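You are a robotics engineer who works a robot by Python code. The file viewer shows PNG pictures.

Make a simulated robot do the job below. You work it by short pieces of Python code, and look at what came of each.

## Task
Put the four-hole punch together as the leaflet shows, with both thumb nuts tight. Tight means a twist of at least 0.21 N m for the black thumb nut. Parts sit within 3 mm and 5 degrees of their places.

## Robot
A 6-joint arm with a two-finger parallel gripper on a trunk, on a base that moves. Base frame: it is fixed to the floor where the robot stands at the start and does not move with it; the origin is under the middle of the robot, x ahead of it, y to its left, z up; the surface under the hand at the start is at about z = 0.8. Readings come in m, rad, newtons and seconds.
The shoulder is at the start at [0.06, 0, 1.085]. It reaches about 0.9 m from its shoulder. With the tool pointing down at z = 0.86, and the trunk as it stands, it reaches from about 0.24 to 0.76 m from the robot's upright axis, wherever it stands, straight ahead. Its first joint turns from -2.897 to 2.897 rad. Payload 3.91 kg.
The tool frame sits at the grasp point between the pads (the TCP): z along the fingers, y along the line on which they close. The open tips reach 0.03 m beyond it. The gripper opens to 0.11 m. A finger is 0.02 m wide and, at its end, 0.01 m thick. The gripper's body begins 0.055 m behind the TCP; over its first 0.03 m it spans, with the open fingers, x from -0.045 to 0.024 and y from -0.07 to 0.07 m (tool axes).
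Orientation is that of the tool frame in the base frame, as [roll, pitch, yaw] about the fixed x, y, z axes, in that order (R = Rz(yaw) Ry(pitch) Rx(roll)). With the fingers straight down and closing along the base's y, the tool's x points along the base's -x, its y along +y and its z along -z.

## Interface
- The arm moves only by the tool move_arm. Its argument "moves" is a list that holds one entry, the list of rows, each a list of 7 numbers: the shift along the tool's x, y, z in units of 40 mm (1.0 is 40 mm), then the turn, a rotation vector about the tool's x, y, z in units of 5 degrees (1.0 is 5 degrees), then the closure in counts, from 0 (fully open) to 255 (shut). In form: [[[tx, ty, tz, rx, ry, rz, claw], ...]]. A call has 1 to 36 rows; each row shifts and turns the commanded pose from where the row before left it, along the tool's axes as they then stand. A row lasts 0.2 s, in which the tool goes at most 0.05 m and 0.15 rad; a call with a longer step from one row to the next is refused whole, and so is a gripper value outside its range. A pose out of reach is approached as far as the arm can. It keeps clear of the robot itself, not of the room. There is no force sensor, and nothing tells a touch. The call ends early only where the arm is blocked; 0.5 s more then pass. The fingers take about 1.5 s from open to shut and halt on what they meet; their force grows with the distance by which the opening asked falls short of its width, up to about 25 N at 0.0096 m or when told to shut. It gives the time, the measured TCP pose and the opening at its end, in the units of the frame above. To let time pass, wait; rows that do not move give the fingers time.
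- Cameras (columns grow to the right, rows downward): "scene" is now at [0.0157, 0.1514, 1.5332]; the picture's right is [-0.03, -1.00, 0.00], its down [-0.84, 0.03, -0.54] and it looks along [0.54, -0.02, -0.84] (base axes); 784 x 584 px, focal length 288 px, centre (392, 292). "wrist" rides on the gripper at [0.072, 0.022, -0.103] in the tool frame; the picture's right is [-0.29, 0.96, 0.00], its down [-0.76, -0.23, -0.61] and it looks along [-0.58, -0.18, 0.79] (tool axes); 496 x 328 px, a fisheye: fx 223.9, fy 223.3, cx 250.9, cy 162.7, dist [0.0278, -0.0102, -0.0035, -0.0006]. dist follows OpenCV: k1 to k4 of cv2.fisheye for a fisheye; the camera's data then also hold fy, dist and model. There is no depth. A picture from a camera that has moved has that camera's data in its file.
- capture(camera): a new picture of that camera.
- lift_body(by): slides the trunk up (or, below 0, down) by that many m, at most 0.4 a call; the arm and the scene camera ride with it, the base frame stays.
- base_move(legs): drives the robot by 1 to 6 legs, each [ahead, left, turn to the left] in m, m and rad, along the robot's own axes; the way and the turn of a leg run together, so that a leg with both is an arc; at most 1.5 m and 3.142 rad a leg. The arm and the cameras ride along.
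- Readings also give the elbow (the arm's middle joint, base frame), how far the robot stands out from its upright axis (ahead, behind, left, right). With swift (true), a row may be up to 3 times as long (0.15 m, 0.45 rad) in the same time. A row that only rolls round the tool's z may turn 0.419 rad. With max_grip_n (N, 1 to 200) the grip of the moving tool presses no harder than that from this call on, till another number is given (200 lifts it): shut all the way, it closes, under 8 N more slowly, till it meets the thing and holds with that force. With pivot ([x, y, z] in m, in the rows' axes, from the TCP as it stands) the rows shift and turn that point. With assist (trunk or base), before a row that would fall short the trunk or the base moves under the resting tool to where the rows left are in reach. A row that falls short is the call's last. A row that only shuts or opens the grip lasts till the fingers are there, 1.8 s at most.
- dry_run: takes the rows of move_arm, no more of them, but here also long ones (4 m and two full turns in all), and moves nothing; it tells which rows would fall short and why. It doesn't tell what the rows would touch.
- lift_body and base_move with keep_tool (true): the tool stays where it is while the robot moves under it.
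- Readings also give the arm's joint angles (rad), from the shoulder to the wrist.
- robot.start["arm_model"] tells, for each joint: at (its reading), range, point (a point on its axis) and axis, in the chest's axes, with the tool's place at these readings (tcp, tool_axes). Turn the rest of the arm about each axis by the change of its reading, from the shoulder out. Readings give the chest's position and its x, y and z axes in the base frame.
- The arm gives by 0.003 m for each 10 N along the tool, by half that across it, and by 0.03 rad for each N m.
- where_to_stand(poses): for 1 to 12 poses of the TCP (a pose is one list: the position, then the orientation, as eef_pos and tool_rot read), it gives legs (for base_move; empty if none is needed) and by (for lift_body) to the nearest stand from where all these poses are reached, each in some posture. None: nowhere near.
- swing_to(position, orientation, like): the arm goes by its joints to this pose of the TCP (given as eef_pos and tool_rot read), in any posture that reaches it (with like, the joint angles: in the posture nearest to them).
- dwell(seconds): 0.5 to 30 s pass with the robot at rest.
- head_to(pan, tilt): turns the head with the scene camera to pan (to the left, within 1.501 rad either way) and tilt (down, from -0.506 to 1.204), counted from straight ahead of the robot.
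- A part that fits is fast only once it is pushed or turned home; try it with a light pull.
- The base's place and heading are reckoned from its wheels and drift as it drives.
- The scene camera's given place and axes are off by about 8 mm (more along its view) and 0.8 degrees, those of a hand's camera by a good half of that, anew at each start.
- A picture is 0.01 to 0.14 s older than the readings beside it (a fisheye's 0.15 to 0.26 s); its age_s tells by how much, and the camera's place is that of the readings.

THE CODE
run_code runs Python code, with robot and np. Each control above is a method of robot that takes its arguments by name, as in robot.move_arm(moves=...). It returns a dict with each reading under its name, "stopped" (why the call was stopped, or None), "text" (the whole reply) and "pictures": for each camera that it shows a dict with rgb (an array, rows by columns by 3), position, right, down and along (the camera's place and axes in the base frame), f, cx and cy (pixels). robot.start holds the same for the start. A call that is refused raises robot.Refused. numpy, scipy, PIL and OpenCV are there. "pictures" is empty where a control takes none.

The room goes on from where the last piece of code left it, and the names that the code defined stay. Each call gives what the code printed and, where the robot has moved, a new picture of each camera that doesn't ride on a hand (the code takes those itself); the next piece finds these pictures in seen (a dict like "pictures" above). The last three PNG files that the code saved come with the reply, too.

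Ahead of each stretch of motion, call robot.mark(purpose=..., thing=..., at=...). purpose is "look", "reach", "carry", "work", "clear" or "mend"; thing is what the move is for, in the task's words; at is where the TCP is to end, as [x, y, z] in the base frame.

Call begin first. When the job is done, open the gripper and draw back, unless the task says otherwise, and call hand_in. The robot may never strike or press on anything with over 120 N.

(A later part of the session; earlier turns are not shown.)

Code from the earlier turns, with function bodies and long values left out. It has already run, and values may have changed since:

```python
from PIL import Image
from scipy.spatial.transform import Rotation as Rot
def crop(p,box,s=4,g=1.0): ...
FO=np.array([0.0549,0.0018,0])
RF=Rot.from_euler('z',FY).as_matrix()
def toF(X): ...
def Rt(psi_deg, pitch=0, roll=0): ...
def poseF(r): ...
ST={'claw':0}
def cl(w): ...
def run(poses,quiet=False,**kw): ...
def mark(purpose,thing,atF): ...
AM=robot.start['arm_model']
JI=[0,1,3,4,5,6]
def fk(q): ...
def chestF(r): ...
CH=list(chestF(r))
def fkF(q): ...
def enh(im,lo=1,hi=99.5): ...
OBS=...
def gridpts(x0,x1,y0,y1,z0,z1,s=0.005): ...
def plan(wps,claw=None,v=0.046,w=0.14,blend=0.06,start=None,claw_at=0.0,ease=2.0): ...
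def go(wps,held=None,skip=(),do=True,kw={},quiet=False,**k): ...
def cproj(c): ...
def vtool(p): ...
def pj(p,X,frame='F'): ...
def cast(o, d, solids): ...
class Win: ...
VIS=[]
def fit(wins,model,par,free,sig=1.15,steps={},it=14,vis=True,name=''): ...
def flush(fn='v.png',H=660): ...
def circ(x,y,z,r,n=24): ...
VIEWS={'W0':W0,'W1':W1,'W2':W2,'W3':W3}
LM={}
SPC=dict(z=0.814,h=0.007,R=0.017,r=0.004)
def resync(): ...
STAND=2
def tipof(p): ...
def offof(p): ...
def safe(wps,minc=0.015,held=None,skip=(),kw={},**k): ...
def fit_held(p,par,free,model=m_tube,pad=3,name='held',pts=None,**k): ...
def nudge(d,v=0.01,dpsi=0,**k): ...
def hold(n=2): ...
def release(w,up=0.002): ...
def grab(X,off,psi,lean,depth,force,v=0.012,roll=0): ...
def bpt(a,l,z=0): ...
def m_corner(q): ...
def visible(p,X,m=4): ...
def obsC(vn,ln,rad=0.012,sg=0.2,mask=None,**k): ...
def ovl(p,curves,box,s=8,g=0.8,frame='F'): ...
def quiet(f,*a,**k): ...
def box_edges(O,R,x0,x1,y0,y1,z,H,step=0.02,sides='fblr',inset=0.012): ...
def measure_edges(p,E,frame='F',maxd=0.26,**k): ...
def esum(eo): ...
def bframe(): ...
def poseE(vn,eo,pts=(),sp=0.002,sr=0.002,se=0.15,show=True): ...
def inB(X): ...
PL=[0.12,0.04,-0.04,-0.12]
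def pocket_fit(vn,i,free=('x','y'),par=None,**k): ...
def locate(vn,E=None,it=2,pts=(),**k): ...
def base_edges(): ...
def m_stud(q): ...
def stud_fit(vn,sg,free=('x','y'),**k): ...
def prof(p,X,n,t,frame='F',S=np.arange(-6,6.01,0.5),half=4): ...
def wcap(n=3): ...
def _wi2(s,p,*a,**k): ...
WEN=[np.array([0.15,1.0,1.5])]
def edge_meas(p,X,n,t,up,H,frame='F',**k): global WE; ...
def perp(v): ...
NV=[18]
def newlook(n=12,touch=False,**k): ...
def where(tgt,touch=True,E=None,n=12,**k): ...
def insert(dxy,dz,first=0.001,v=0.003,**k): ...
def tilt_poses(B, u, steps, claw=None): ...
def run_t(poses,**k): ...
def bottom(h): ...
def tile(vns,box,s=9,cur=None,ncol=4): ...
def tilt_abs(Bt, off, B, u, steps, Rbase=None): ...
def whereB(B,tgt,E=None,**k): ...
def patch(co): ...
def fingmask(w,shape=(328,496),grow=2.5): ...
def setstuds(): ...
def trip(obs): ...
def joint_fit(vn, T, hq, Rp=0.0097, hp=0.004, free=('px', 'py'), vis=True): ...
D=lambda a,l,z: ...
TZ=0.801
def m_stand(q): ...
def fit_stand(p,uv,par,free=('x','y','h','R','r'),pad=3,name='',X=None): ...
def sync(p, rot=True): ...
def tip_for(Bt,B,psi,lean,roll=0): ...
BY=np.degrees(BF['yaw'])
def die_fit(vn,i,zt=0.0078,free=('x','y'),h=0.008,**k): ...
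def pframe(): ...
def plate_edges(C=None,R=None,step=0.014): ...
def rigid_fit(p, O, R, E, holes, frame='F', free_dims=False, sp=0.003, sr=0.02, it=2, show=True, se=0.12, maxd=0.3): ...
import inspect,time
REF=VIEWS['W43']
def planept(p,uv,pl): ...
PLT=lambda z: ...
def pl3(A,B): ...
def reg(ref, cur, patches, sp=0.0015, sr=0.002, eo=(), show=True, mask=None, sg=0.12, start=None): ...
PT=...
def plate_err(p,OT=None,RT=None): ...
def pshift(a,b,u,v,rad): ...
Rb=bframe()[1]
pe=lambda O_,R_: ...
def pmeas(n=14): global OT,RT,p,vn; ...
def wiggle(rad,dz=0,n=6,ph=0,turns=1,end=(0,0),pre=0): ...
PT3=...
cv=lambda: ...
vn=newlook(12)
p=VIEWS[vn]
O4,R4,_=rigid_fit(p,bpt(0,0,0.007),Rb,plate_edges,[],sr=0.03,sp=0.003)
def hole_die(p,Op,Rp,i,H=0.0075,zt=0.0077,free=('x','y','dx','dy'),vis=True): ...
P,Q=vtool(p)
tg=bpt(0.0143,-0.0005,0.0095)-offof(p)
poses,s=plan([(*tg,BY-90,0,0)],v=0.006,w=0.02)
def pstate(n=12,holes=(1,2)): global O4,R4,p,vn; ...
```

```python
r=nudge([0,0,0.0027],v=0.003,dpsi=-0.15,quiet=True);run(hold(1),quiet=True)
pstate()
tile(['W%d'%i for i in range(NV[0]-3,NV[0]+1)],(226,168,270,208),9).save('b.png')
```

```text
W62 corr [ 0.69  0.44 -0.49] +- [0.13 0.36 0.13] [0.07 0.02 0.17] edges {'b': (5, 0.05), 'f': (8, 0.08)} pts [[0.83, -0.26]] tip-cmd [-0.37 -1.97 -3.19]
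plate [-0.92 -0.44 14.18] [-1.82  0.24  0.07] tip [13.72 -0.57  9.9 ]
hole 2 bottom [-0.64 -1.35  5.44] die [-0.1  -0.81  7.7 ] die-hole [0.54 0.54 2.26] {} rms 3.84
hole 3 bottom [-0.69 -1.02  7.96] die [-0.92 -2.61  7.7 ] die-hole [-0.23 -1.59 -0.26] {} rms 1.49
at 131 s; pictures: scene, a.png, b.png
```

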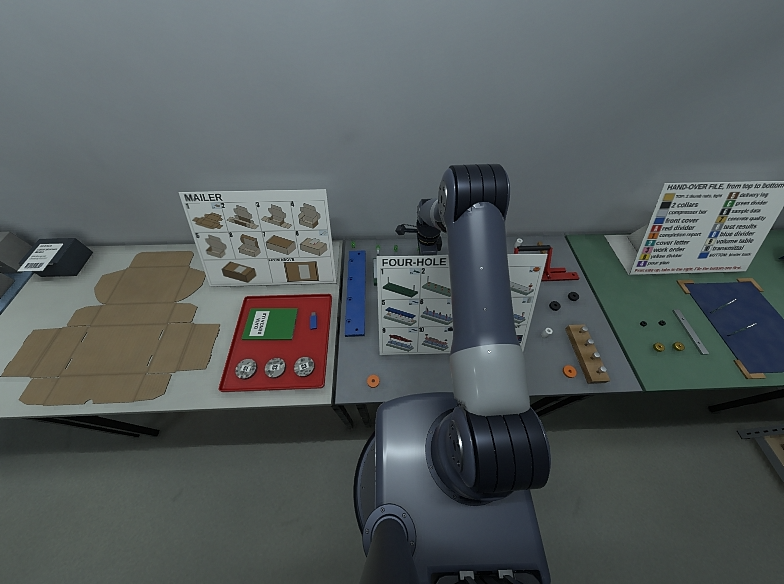

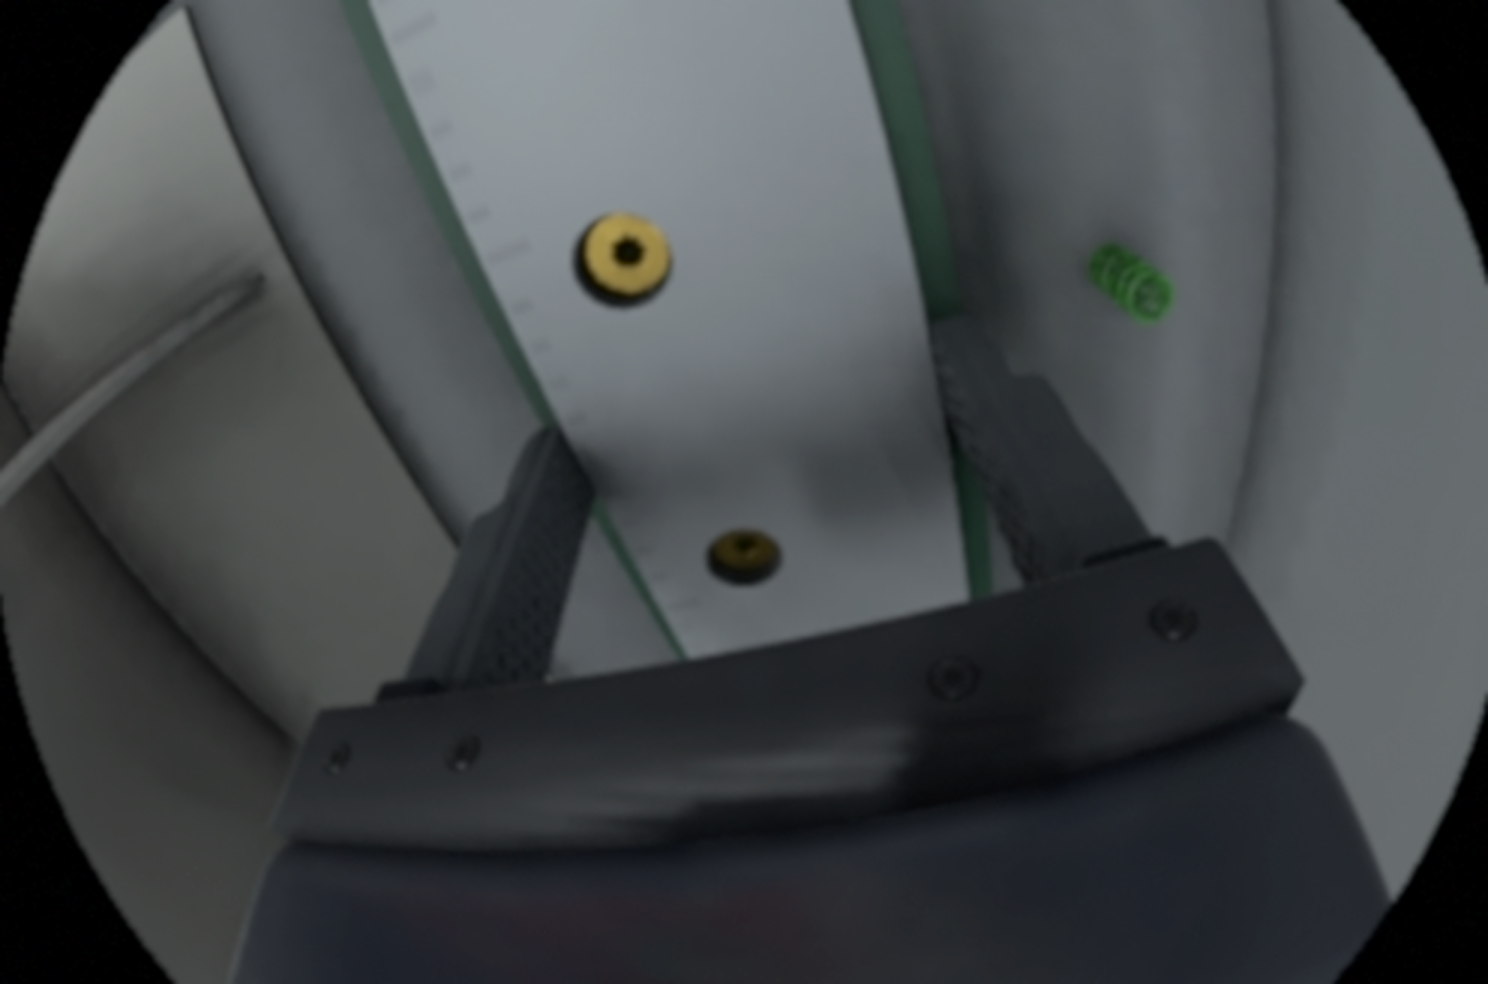

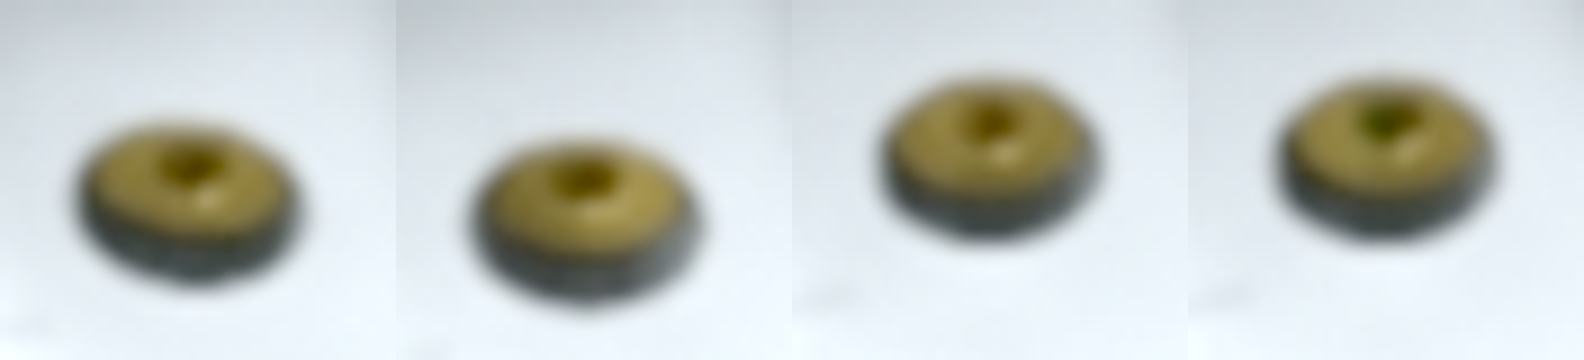

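```python
r=nudge(Rb@[0.0006,0,0.0025],v=0.003,quiet=True);run(hold(1),quiet=True)
pstate()
tile(['W%d'%i for i in range(NV[0]-3,NV[0]+1)],(226,168,270,208),9).save('b.png')
```

```text
W63 corr [-1.06  0.9  -0.77] +- [0.13 0.38 0.11] [-0.    0.03  0.13] edges {'b': (12, 0.1), 'f': (9, 0.04)} pts [[0.85, -0.28]] tip-cmd [-1.42 -2.66  0.42]
plate [ 0.47 -0.72  7.75] [-0.46  0.02  0.16] tip [13.24 -1.21 16.01]
hole 2 bottom [ 0.21 -0.93 -0.07] die [-0.11 -0.34  7.7 ] die-hole [-0.32  0.59  7.77] {} rms 3.56
hole 3 bottom [ 1.1  -6.51  0.62] die [-1.32 -1.32  7.7 ] die-hole [-2.42  5.19  7.08] {} rms 6.34
at 134 s; pictures: scene, a.png, b.png
```

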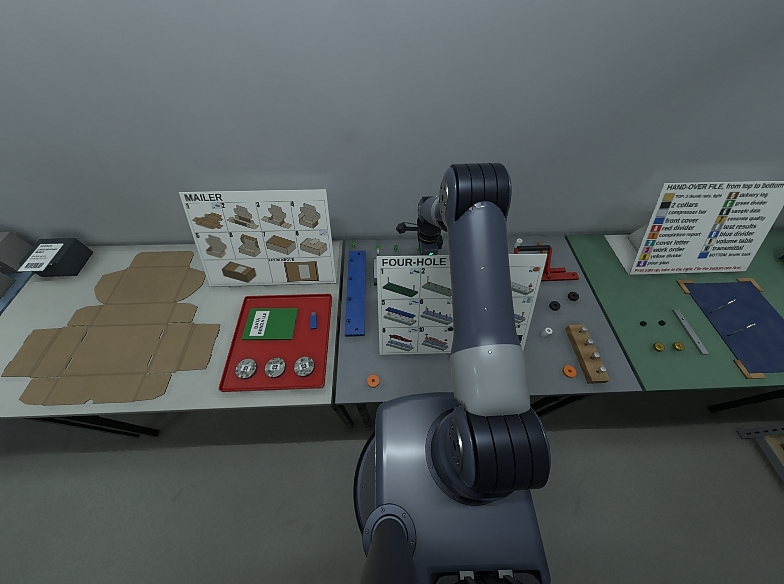

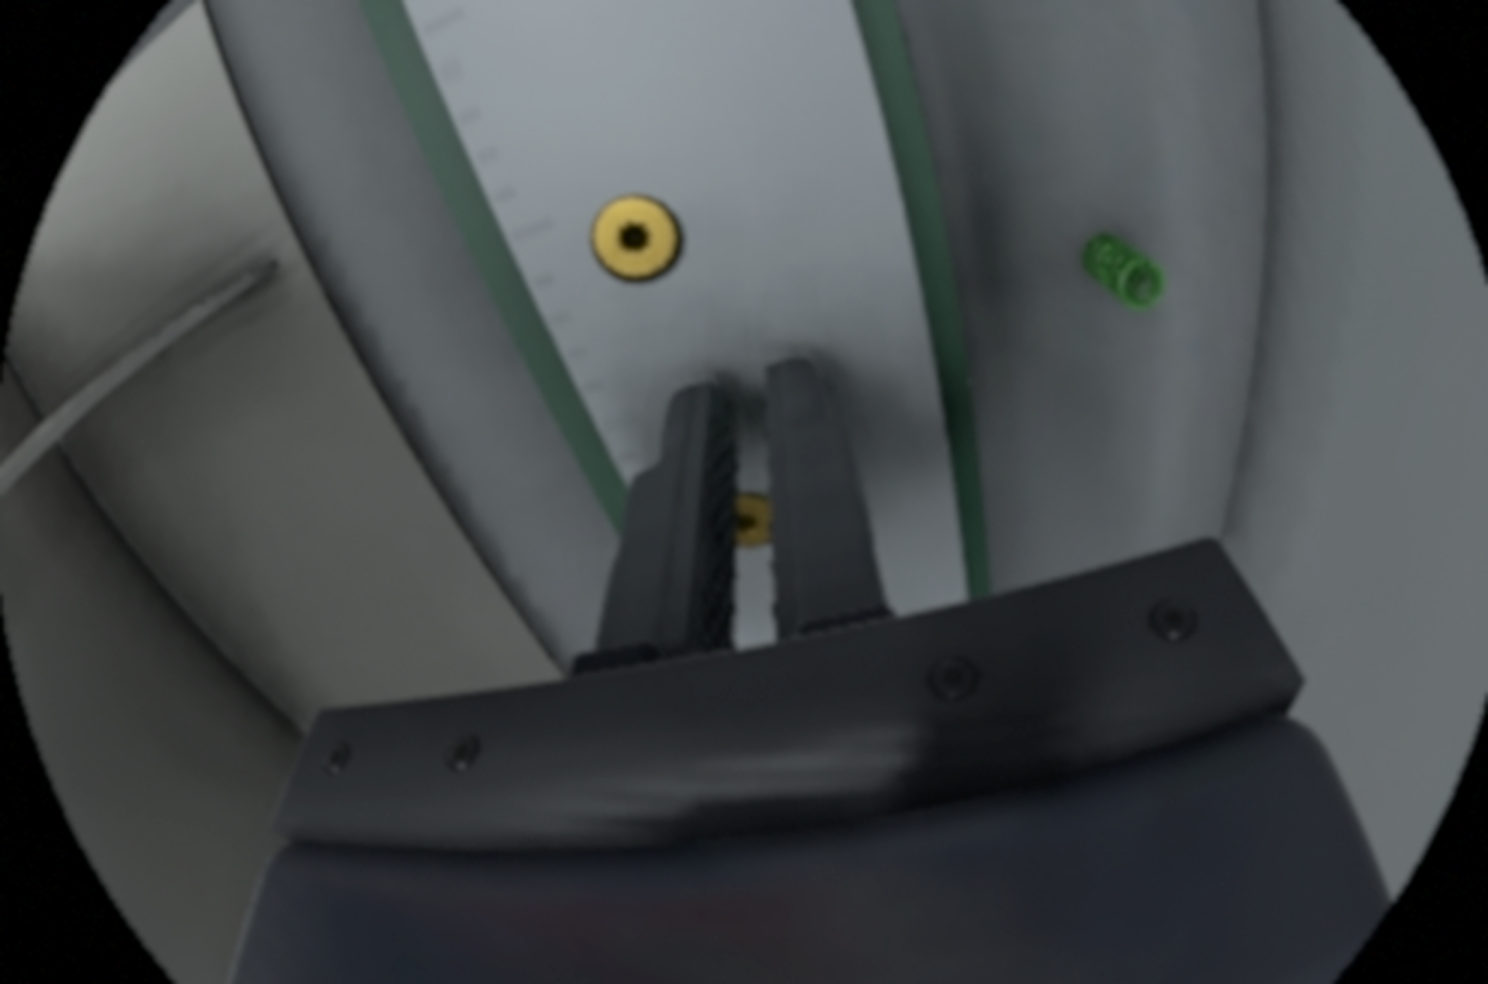

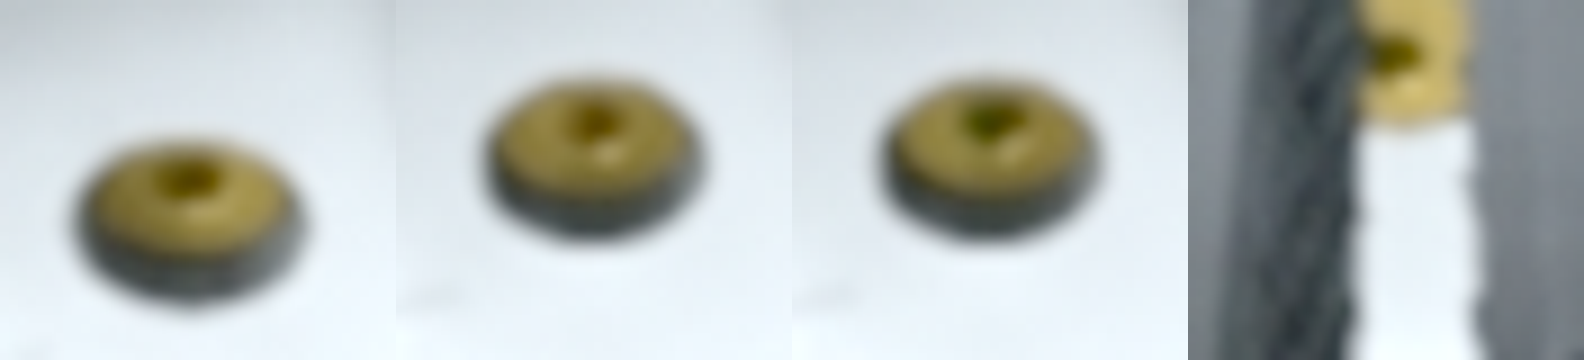

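```python
print(ST['r']['opening'],p['w'])
vn=newlook(16);p=VIEWS[vn];x=reg(REF,p,PT3,show=False);X=bpt(0,0.04,0.0075);WEN[0]=np.array([0.15,1.0,1.5]);locate(vn,pts=[(X,pj(p,X),0.5)])
for W_ in ([1,.5,.5],[0.15,1,1.5]):
    WEN[0]=np.array(W_);O4,R4,dm=rigid_fit(p,bpt(0,0,0.0075),Rb,plate_edges,[],sr=0.01,sp=0.002);print('plate',(inB(O4)*1000).round(2),Rot.from_matrix(Rb.T@R4).as_rotvec(degrees=True).round(2))
for k in ('S1','S2'): print(k,LM.get(k))
print(SPC,[k for k in LM])
HS=gridpts(-0.0172,0.0172,-0.0172,0.0172,0.025,0.033,0.01)
wps=[(0.658,0.035,0.96,-87.4,0,0),(0.60,0.30,0.97,-90,0,0),(0.42,0.31,0.93,-90,0,0),(0.2755,0.21,0.89,-90,0,0),(0.2755,0.1944,0.835,-90,0,0)]
qs=go(wps,do=False,claw=cl(0.052));print(qs[::3][:,JI].round(2))
print(OBS['mailer'],OBS['tray'])
```

```text
0.0249 0.0249
W64 corr [-1.07  0.91 -0.75] +- [0.13 0.38 0.11] [-0.01  0.02  0.12] edges {'b': (12, 0.1), 'f': (9, 0.05)} pts [[0.86, -0.28]] tip-cmd [-1.42 -2.65  0.44]
O [0.644  0.0293 0.8276] +- [0.09 2.   0.13] rot +- [0.11 0.57 0.03] dims [0. 0.] edges {'b': (10, 0.06), 'f': (8, 0.02)} holes [] []
plate [ 0.46 -0.05  7.77] [-0.43 -0.01  0.14]
O [0.6441 0.0293 0.8279] +- [0.09 2.   0.14] rot +- [0.12 0.57 0.04] dims [-0. -0.] edges {'b': (9, 0.06), 'f': (8, 0.03)} holes [] []
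plate [ 0.53 -0.07  8.11] [-0.59 -0.01  0.18]
S1 [0.2755 0.1947 0.8086]
S2 [ 0.2914 -0.3576  0.8086]
{'z': 0.8095, 'h': 0.007, 'R': 0.0172, 'r': 0.0042} ['D1', 'D2', 'S1', 'bsN', 'bp1', 'P1', 'P2', 'psL', 'P3', 'P4', 'bsF', 'D4', 'D3', 'S2', 'ph1', 'ph2', 'ph3', 'ph4', 'psR', 'lfTR', 'lfBL', 'gFL', 'D1b', 'D2g', 'gFR', 'gBL', 'gBR']
Traceback (most recent call last):
  File "code11", line 36, in check
    q,e=ik(p,R,q); emax=max(emax,e); qs.append(q)
        ~~^^^^^^^
  File "code9", line 23, in ik
    P,Q,pts,axs=fkF(q)
                ~~~^^^
  File "code9", line 18, in fkF
    p,R,pts,axs=fk(q); c,C=CH
                ~~^^^
  File "code9", line 11, in fk
    pts[j]=R@PT[j]+t; axs[j]=R@AX[j]
           ~^~~~~~
ValueError: setting an array element with a sequence. The requested array has an inhomogeneous shape after 1 dimensions. The detected shape was (5,) + inhomogeneous part.
at 134 s; pictures: none, as the robot has not moved
```

```python
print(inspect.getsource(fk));am=robot.start['arm_model'];print(am if len(str(am))<1500 else str(am)[:1500])
import types,dis
used=set()
def names_of(c):
    s=set(i.argval for i in dis.get_instructions(c) if i.opname=='LOAD_GLOBAL')
    for k in c.co_consts:
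        if isinstance(k,types.CodeType): s|=names_of(k)
    return s
for k_,v_ in list(globals().items()):
    if isinstance(v_,types.FunctionType) and v_.__code__.co_filename.startswith(('code','<string')): used|=names_of(v_.__code__)
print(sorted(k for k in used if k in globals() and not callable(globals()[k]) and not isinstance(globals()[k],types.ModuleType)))
crop(p,(0,0,496,328),2,0.8).save('a.png')
```

```text
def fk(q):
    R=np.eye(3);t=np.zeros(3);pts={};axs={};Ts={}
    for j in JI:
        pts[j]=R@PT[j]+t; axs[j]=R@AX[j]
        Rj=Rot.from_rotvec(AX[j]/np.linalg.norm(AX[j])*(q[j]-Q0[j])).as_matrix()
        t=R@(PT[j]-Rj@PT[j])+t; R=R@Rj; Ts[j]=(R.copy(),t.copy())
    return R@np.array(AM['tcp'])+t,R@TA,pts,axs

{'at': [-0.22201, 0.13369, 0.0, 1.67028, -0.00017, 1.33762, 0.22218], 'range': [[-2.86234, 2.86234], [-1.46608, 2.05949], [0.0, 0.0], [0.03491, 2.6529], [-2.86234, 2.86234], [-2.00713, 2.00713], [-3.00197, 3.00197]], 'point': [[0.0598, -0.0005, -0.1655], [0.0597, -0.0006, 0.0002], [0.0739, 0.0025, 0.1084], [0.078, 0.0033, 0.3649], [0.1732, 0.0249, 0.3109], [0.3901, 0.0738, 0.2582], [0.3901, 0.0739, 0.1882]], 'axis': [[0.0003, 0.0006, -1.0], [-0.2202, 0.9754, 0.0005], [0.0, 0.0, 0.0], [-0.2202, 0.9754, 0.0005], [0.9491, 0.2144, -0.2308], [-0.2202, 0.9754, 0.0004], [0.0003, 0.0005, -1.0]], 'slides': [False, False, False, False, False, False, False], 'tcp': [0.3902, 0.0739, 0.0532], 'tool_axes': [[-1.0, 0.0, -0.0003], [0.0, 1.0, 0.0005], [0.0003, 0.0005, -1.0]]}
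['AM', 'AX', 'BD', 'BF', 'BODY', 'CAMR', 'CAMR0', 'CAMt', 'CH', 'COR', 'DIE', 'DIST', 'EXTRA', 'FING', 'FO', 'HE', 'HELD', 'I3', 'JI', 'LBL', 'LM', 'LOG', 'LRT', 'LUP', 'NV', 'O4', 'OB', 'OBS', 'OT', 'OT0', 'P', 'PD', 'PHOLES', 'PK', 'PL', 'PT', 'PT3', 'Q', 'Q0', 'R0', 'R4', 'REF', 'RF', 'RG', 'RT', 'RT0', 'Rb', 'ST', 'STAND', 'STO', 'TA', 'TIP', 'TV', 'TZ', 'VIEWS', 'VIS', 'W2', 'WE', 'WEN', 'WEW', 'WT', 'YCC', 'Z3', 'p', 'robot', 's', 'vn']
at 134 s; pictures: a.png
```

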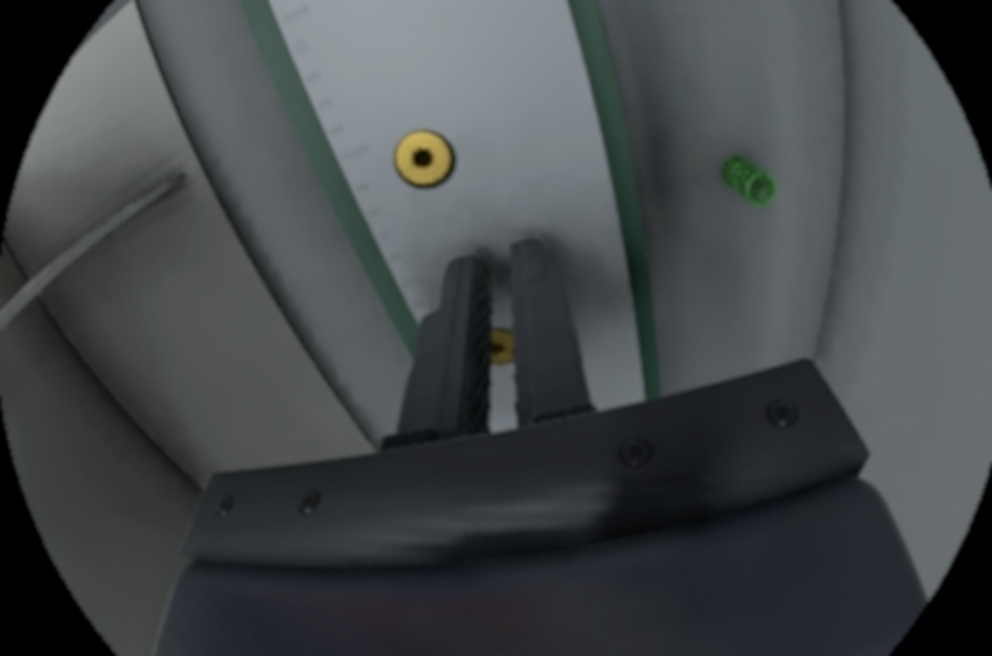

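```python
PATCH0=PT;PT=np.array(AM['point'],float)
P_,Q_,_,_=fkF(np.array(ST['r']['joint angles']));print(P_,poseF(ST['r'])[0])
mark('clear','silver plate',bpt(0.014,0,0.135))
r=safe([(*bpt(0.012,0.0,0.105),BY-90,0,0)],minc=0.005,claw=cl(0.052),claw_at=0.0);run(hold(1),quiet=True)
vn=newlook(16);p=VIEWS[vn];x=reg(REF,p,PATCH0[:9]+PATCH0[11:],show=False);print(x[:3]*1000,np.degrees(x[3:]))
crop(p,(0,0,496,328),3,0.8).save('a.png')
Image.fromarray(np.hstack([np.asarray(enh(crop(v,(225,100,335,215),7,0.8))) for v in (REF,p)])).save('b.png')
```

```text
[0.6536 0.027  0.868 ] [0.6575 0.0271 0.8666]
rows 4 ik 0.0000 lim 0.88 fore/leaflet 63@0, cam/studL 76@0, body/wall 80@0, body/leaflet 81@3
t 135.8 meas [0.6522 0.0292 0.9551] err mm [-3.3 -0.7  0.3] rot err [ 0.06 -0.15 -0.14] open 0.0519 q [-0.045, 1.019, 0.0, 1.096, 0.0, 1.021, 1.573]
[ 1.896   2.4331 -0.5881] [ 0.0813 -0.01    0.0994]
at 136 s; pictures: scene, a.png, b.png
```

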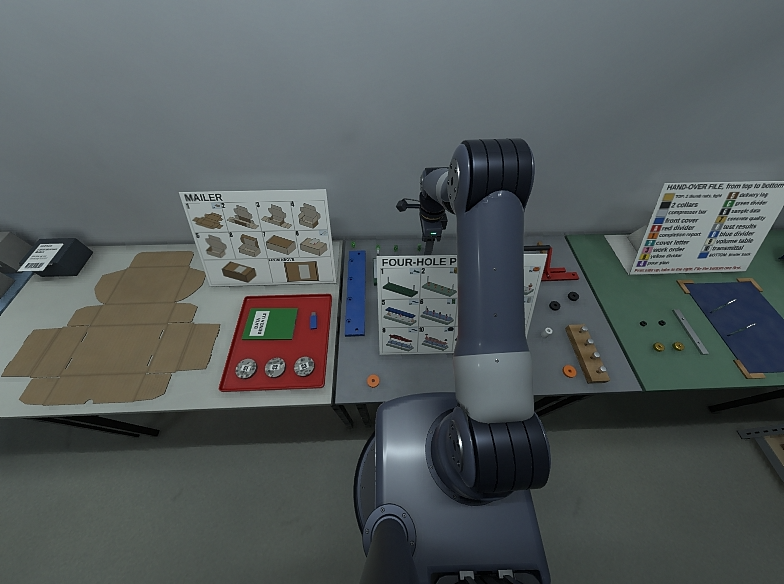

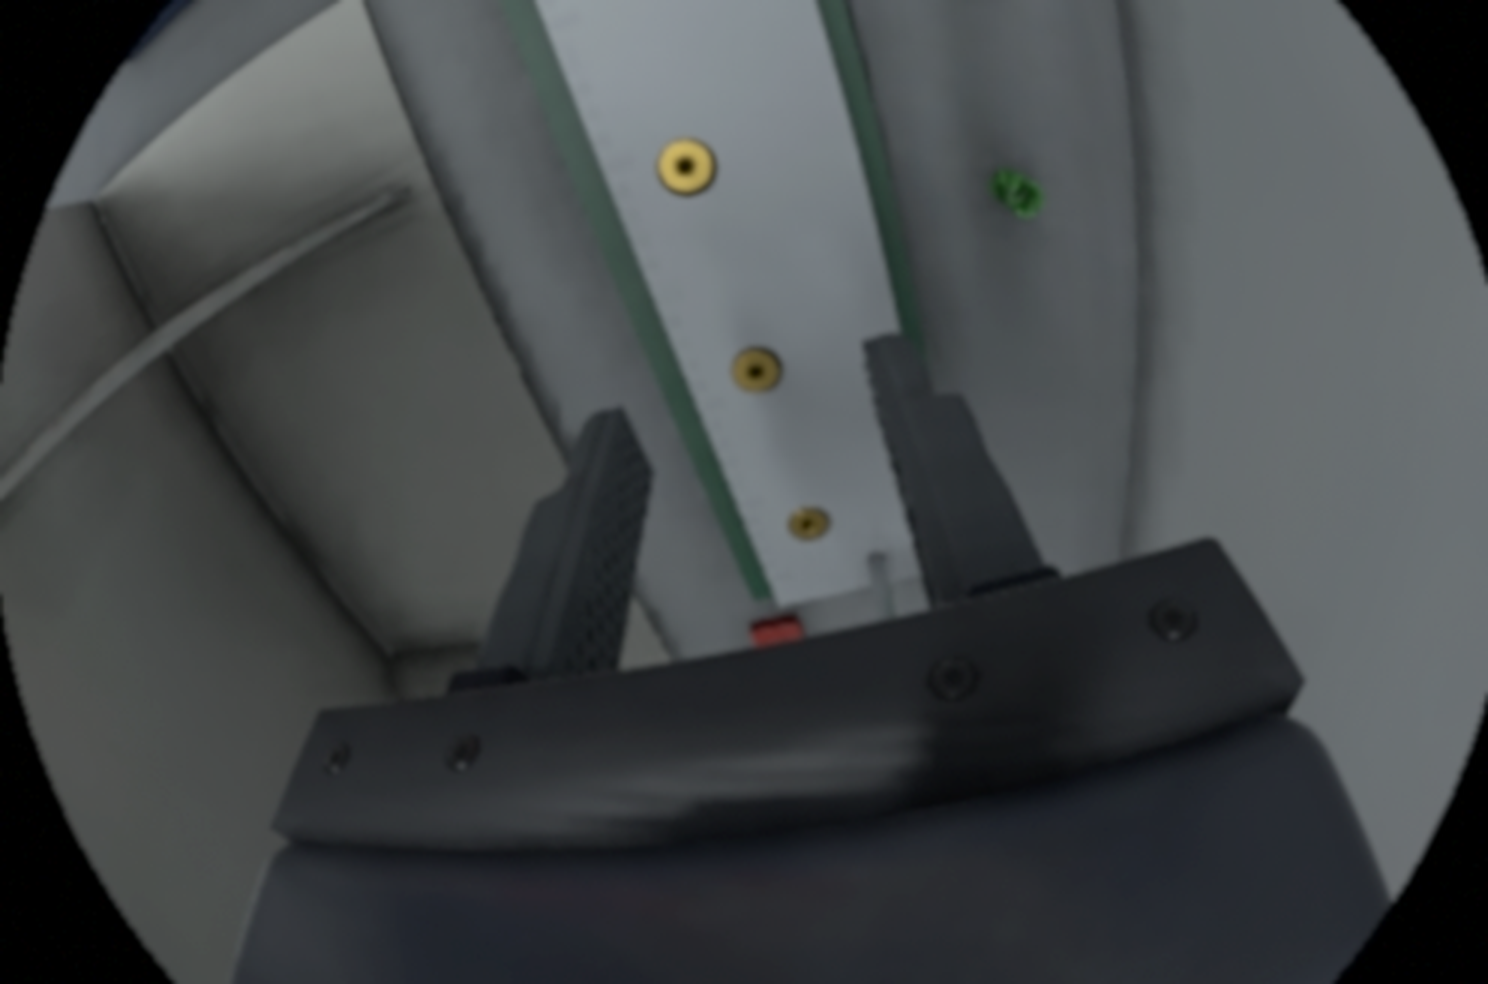

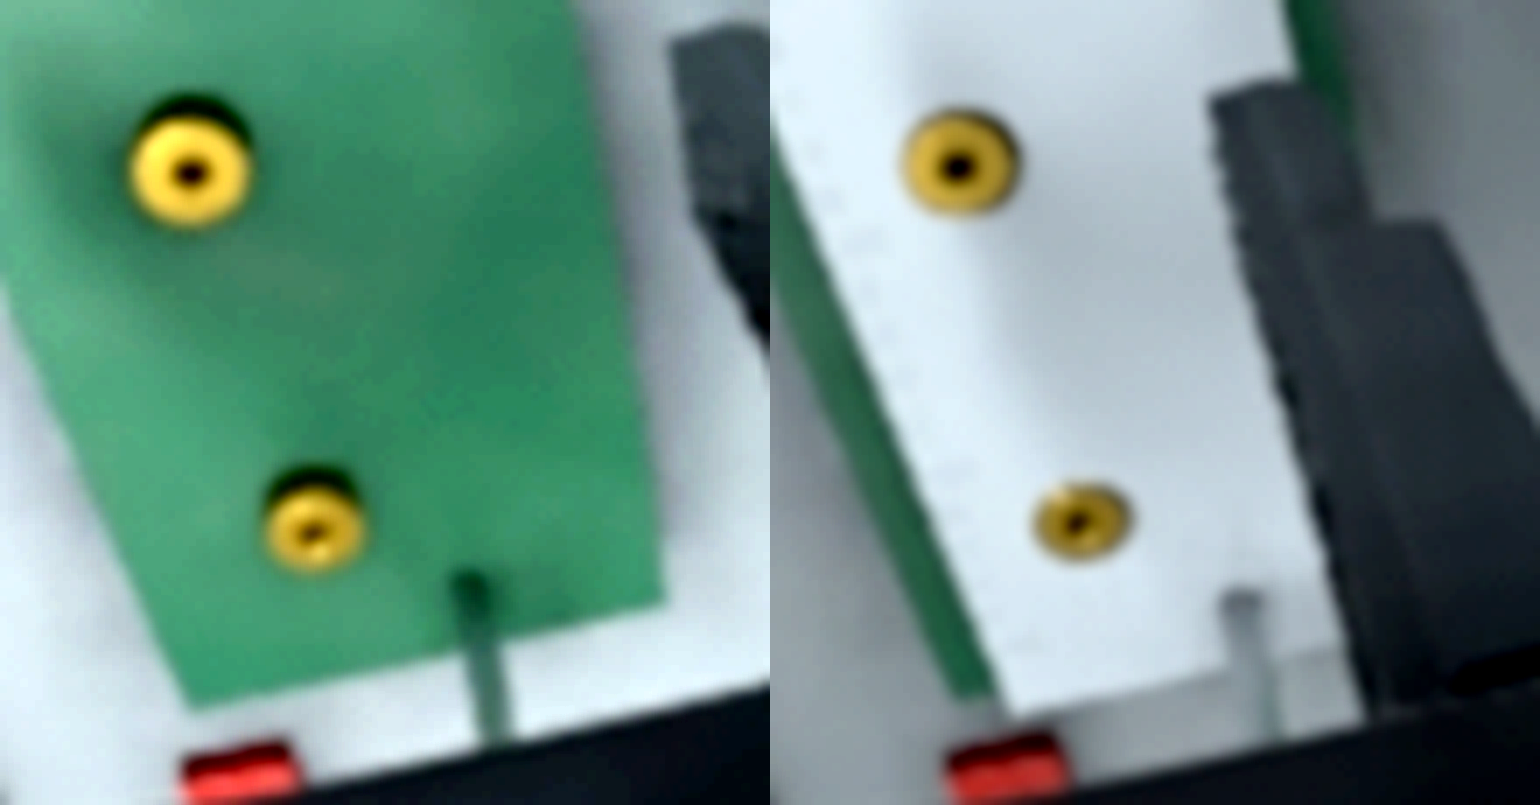

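```python
WEN[0]=np.array([0.15,1.0,1.5]);X=bpt(0,0.04,0.0075);locate(vn,pts=[(X,pj(p,X),0.4)],maxd=0.35)
WEN[0]=np.array([1,.5,.5]);O4,R4,dm=rigid_fit(p,bpt(0,0,0.0078),Rb,plate_edges,[],sr=0.01,sp=0.002,maxd=0.36);print('plate',(inB(O4)*1000).round(2),Rot.from_matrix(Rb.T@R4).as_rotvec(degrees=True).round(2))
for i in (1,2,3): hole_die(p,O4,R4,i,vis=False)
REF2=p
wps=[(0.64,0.10,0.965,-88,0,0),(0.58,0.30,0.97,-90,0,0),(0.42,0.305,0.93,-90,0,0),(0.2755,0.215,0.885,-90,0,0),(0.2755,0.1947,0.832,-90,0,0)]
mark('reach','orange spacer',(0.2755,0.1947,0.834))
r=safe(wps,minc=0.015);run(hold(1),quiet=True)
vn=newlook(10);p=VIEWS[vn];VIS.clear()
q=fit_stand(p,None,dict(h=0.007,R=0.0172,r=0.0045),X=LM['S1'],free=('x','y','h','R','r'));flush(H=500)
print(tipof(p),offof(p),TZ)
crop(p,(0,0,496,328),3,0.8).save('a.png')
```

```text
W65 corr [ 1.88  2.4  -0.67] +- [0.29 0.47 0.17] [ 0.05 -0.01  0.01] edges {'b': (8, 0.05), 'f': (20, 0.07)} pts [[-0.09, -0.05]] tip-cmd [-1.75  0.63 -0.56]
O [0.644  0.0321 0.8277] +- [0.07 0.71 0.17] rot +- [0.19 0.53 0.05] dims [0. 0.] edges {'b': (8, 0.01), 'f': (19, 0.03), 'r': (3, 0.05)} holes [] []
plate [0.52 2.66 7.94] [-0.59  0.28  0.  ]
hole 2 bottom [1.2  1.48 0.03] die [0.1  0.18 7.7 ] die-hole [-1.1  -1.3   7.67] {} rms 7.36
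hole 3 bottom [-0.29 -0.79  0.89] die [-0.27 -1.25  7.7 ] die-hole [ 0.02 -0.46  6.81] {} rms 1.72
hole 4 bottom [0.22 0.67 1.69] die [ 0.39 -0.81  7.7 ] die-hole [ 0.17 -1.49  6.01] {} rms 1.83
rows 16 ik 0.0000 lim 0.51 body/leaflet 31@4, fing/foot 41@15, fing/leaflet 45@15, fing/studL 52@3
t 139.6 meas [0.2723 0.195  0.8654] err mm [-3.2  0.3  3.4] rot err [0.06 0.09 0.13] open 0.0519 q [-0.791, 0.852, 0.0, 2.164, 0.017, 0.124, 2.34]
 x=0.2732 y=0.1943 h=0.00632 R=0.01707 r=0.00431 rms 1.45
[0.2715 0.1949 0.8347] [-0.004   0.0002  0.0027] 0.801
at 141 s; pictures: scene, v.png, a.png
```

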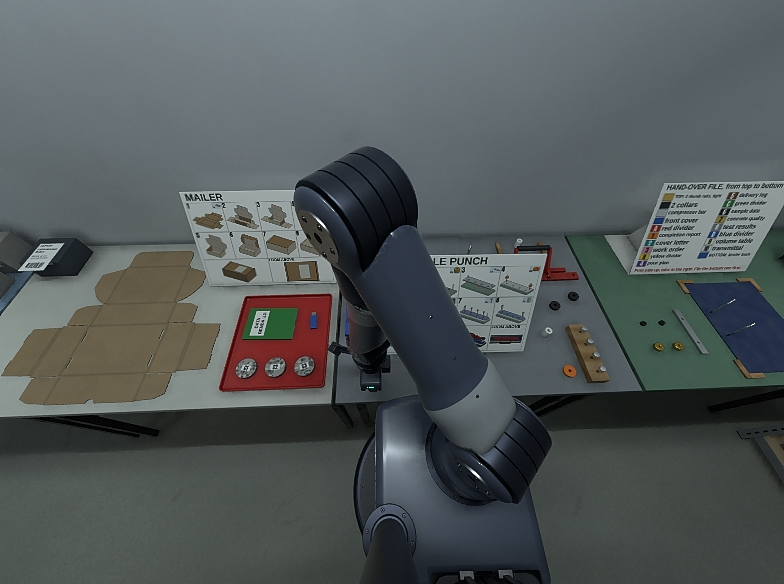

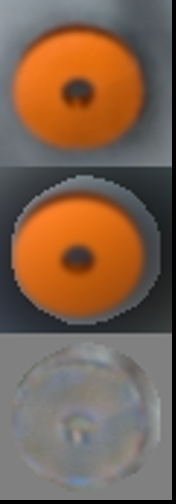

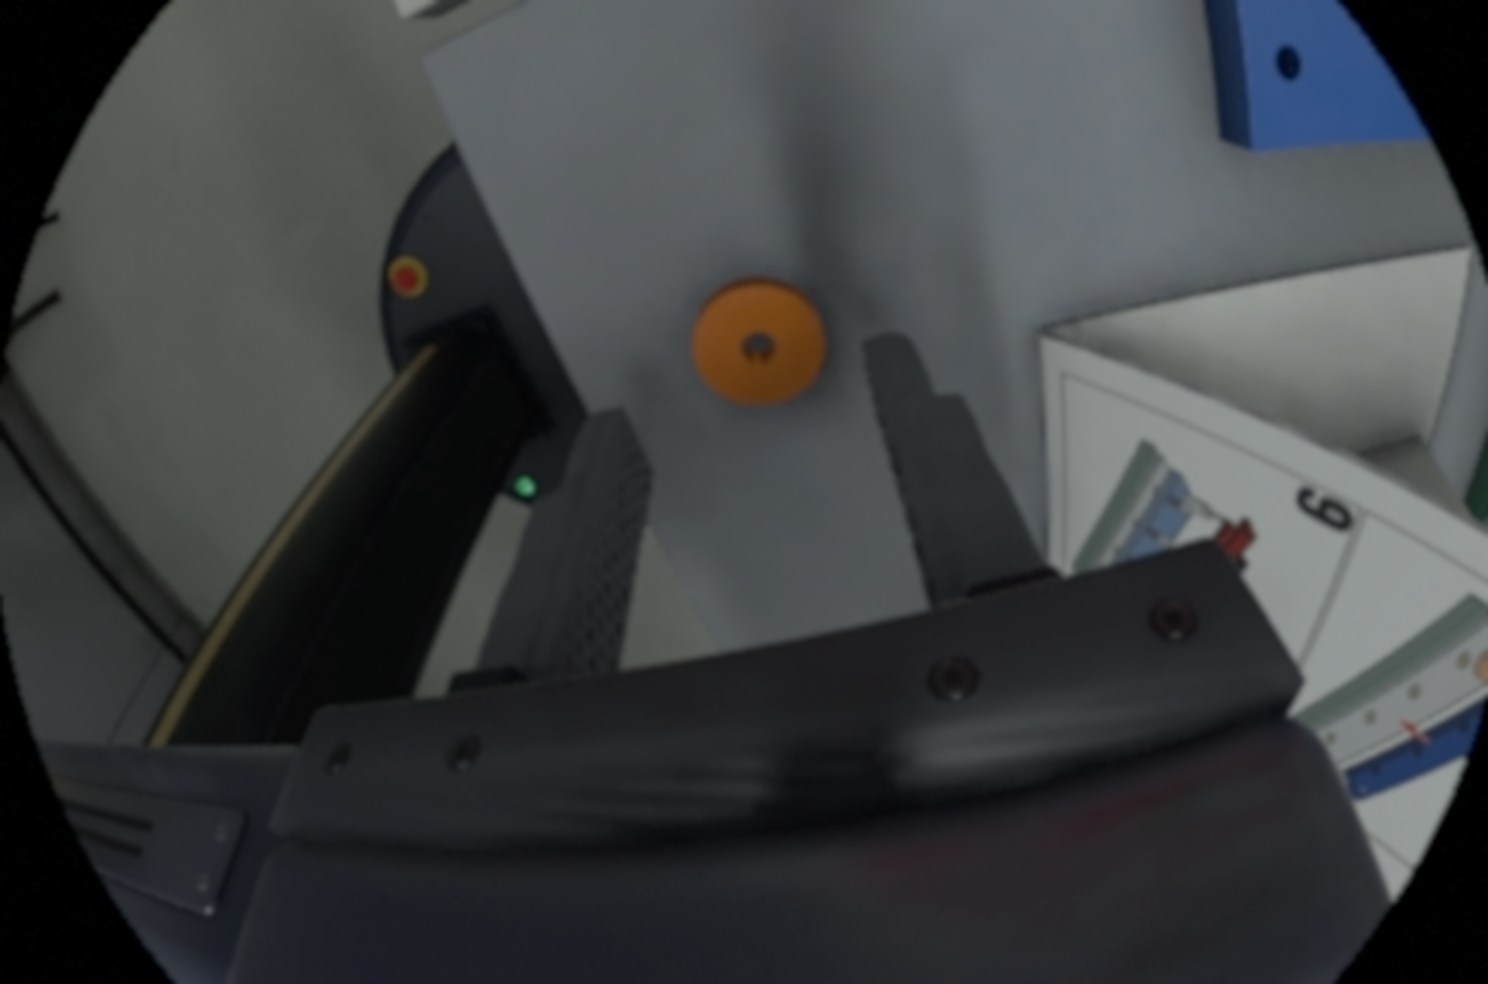

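```python
tg=np.array([q['x'],q['y'],0.8033])-offof(p)
r=safe([(*tg,-90,0,0)],minc=0.005,v=0.016,claw=cl(0.046));run(hold(1),quiet=True)
vn=newlook(8);p=VIEWS[vn];VIS.clear()
q2=fit_held(p,dict(x=0,y=0,z=0.026,h=0.0065,R=0.0171,r=0.0043),['x','y','z','h','r']);flush(H=500)
if abs(q2['x'])<0.003 and abs(q2['y'])<0.004 and 0.0235<q2['z']<0.0275:
    r=run([(ST['p'],ST['R'],255)],max_grip_n=200);run(hold(1),quiet=True)
    vn=newlook(8);p=VIEWS[vn];q2=fit_held(p,q2,['x','y','z','h','r']);flush(H=500)
crop(p,(150,60,350,230),6,0.8).save('a.png')
```

```text
rows 4 ik 0.0000 lim 0.51 fing/foot 36@3, fing/leaflet 38@3, body/leaflet 41@3, body/foot 73@3
t 141.8 meas [0.2757 0.1928 0.8322] err mm [-1.5 -1.3  1.6] rot err [-0.06  0.09  0.13] open 0.0462 q [-0.778, 0.976, 0.0, 2.126, 0.033, 0.042, 2.314]
held x=0.00080 y=-0.00173 z=0.02353 h=0.00687 r=0.00424 rms 1.83
t 142.8 meas [0.2754 0.1929 0.8324] err mm [-1.8 -1.2  1.8] rot err [-0.06  0.09  0.13] open 0.0328 q [-0.78, 0.974, 0.0, 2.126, 0.023, 0.044, 2.325]
held x=0.00095 y=-0.00029 z=0.02266 h=0.00678 r=0.00429 rms 1.81
at 143 s; pictures: scene, v.png, a.png
```

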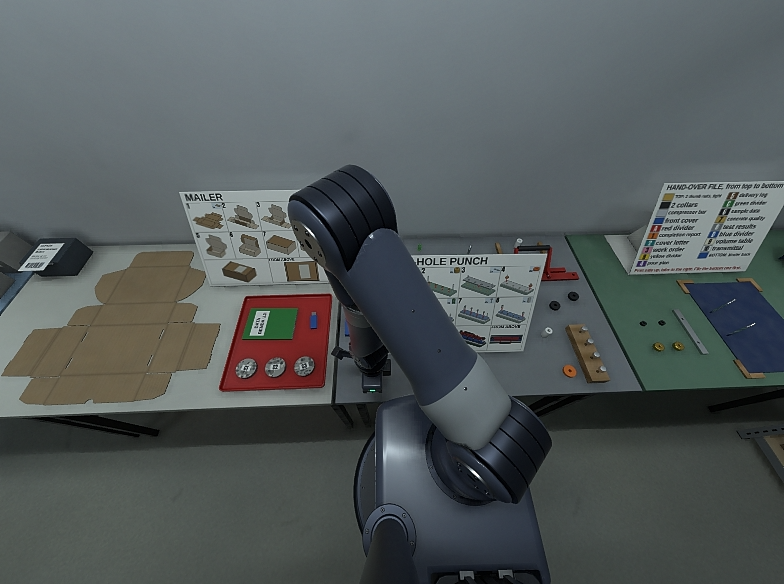

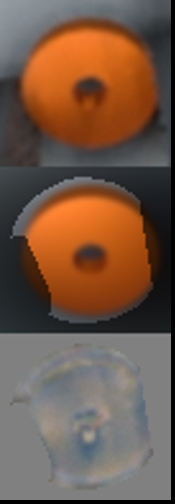

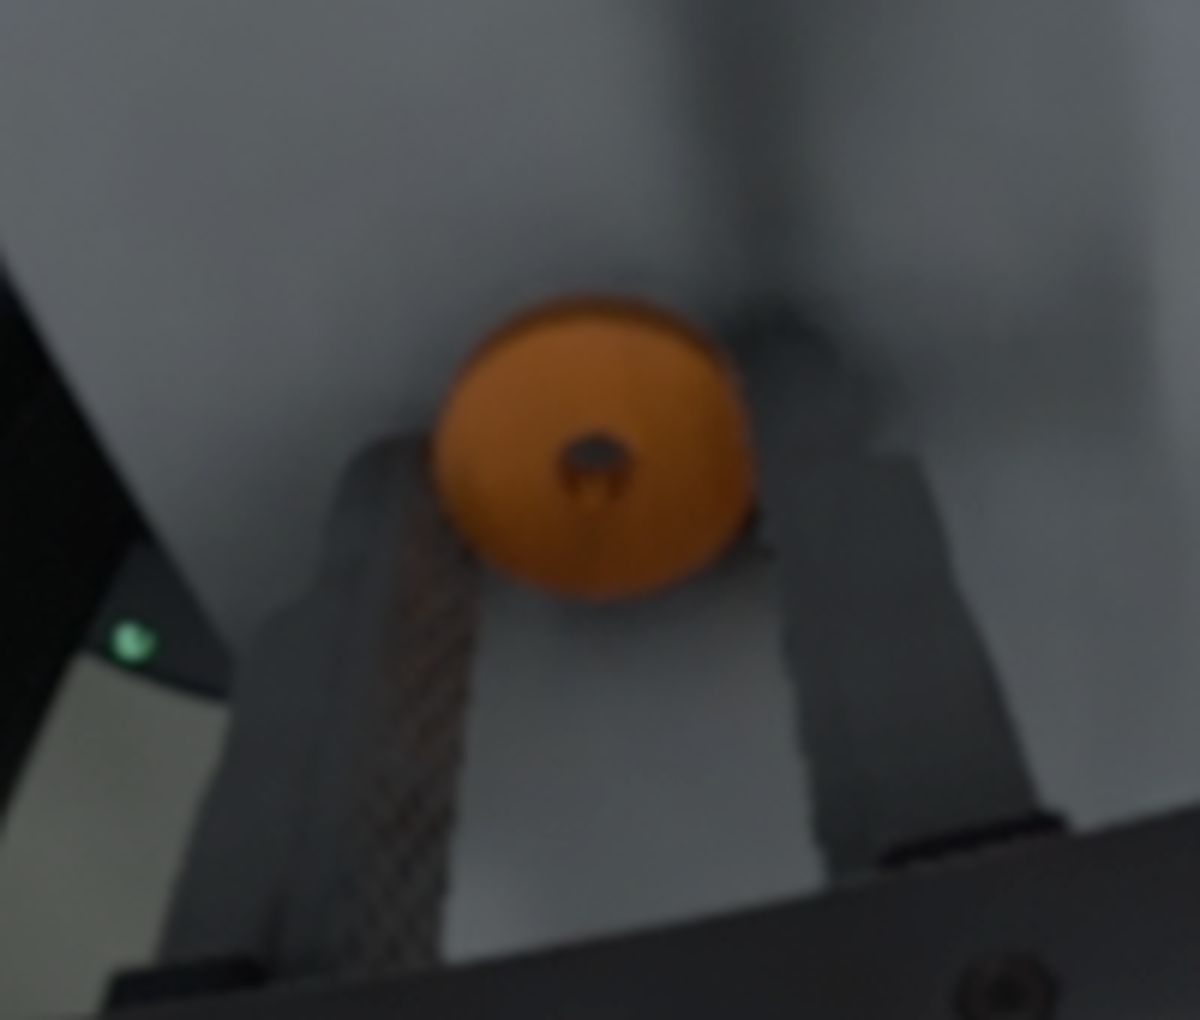

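```python
q2=fit_held(p,dict(q2,z=0.0235,x=0.0005),['x','y']);VIS.clear();SPH=dict(q2)
HELD=np.array([q2['x'],q2['y'],0.0235+0.0068]);HS=gridpts(-0.0172,0.0172,-0.0172,0.0172,0.023,0.0305,0.01)
mark('carry','orange spacer',bpt(0.025,0.15,0.04))
r=safe([(0.278,0.20,0.86,-90,0,0),(0.33,0.32,0.92,-89,0,0),(0.44,0.345,0.945,-87.4,0,0)],minc=0.015,held=HS)
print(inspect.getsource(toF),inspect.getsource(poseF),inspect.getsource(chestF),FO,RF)
r=robot.base_move(legs=[[0.0935,-0.06,0]]);print(r['text']);ST['r']=r;STAND+=1;resync();print(ST['s'],CH[0])
```

```text
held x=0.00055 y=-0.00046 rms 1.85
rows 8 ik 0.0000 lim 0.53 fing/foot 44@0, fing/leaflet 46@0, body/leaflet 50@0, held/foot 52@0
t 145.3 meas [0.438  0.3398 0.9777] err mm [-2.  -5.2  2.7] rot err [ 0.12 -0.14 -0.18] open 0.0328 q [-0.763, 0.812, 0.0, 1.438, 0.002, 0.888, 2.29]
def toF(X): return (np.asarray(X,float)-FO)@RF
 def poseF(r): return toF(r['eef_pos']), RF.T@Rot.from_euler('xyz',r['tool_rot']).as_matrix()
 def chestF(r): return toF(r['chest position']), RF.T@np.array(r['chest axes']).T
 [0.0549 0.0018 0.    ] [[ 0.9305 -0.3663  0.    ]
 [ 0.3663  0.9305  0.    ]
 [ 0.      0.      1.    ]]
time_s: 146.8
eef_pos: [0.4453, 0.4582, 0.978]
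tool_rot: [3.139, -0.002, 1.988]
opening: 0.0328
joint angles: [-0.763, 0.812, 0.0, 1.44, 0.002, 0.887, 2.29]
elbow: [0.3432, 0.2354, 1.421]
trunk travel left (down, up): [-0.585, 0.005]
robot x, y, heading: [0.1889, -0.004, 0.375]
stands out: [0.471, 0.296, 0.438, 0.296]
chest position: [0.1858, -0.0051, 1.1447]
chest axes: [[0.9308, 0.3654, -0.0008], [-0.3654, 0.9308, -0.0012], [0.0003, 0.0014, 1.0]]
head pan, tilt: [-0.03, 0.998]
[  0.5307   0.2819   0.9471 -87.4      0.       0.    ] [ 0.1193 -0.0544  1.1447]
at 147 s; pictures: scene
```

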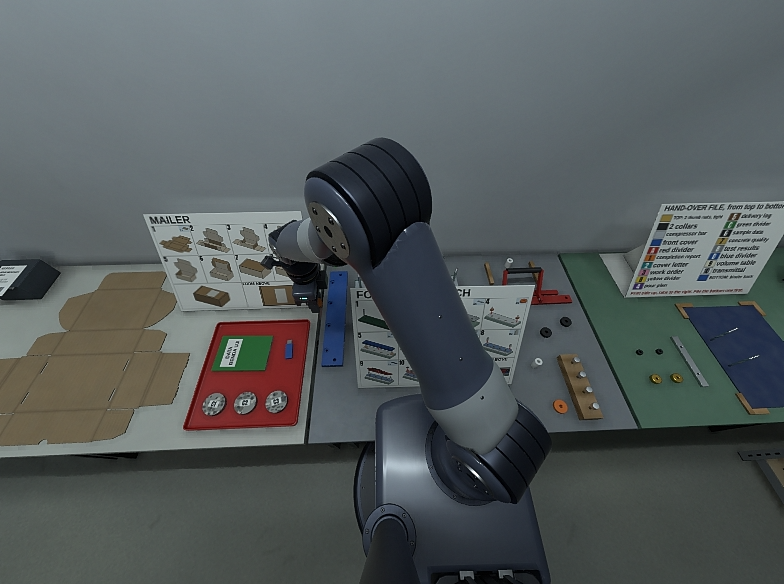

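```python
vn=newlook(10);p=VIEWS[vn];BLUEV=vn;crop(p,(0,0,496,328),3,0.8).save('b.png')
Bt=bpt(0.025,0.15+0.040,0.095+0.009)
s=tip_for(Bt,HELD,BY-90,0)
r=safe([(0.64,0.27,0.94,BY-90,0,0),s],minc=0.006,held=HS);run(hold(1),quiet=True)
vn=newlook(14);p=VIEWS[vn];crop(p,(0,0,496,328),3,0.8).save('a.png')
```

```text
rows 5 ik 0.0000 lim 0.74 cam/mailer 18@4, held/studL 20@4, body/mailer 27@2, fing/studL 30@4
t 148.7 meas [0.661  0.2189 0.9528] err mm [ 0.5 -0.9 -1.3] rot err [ 0.12 -0.14 -0.14] open 0.0328 q [-0.515, 0.995, 0.0, 1.155, 0.002, 0.988, 2.042]
at 149 s; pictures: scene, b.png, a.png
```

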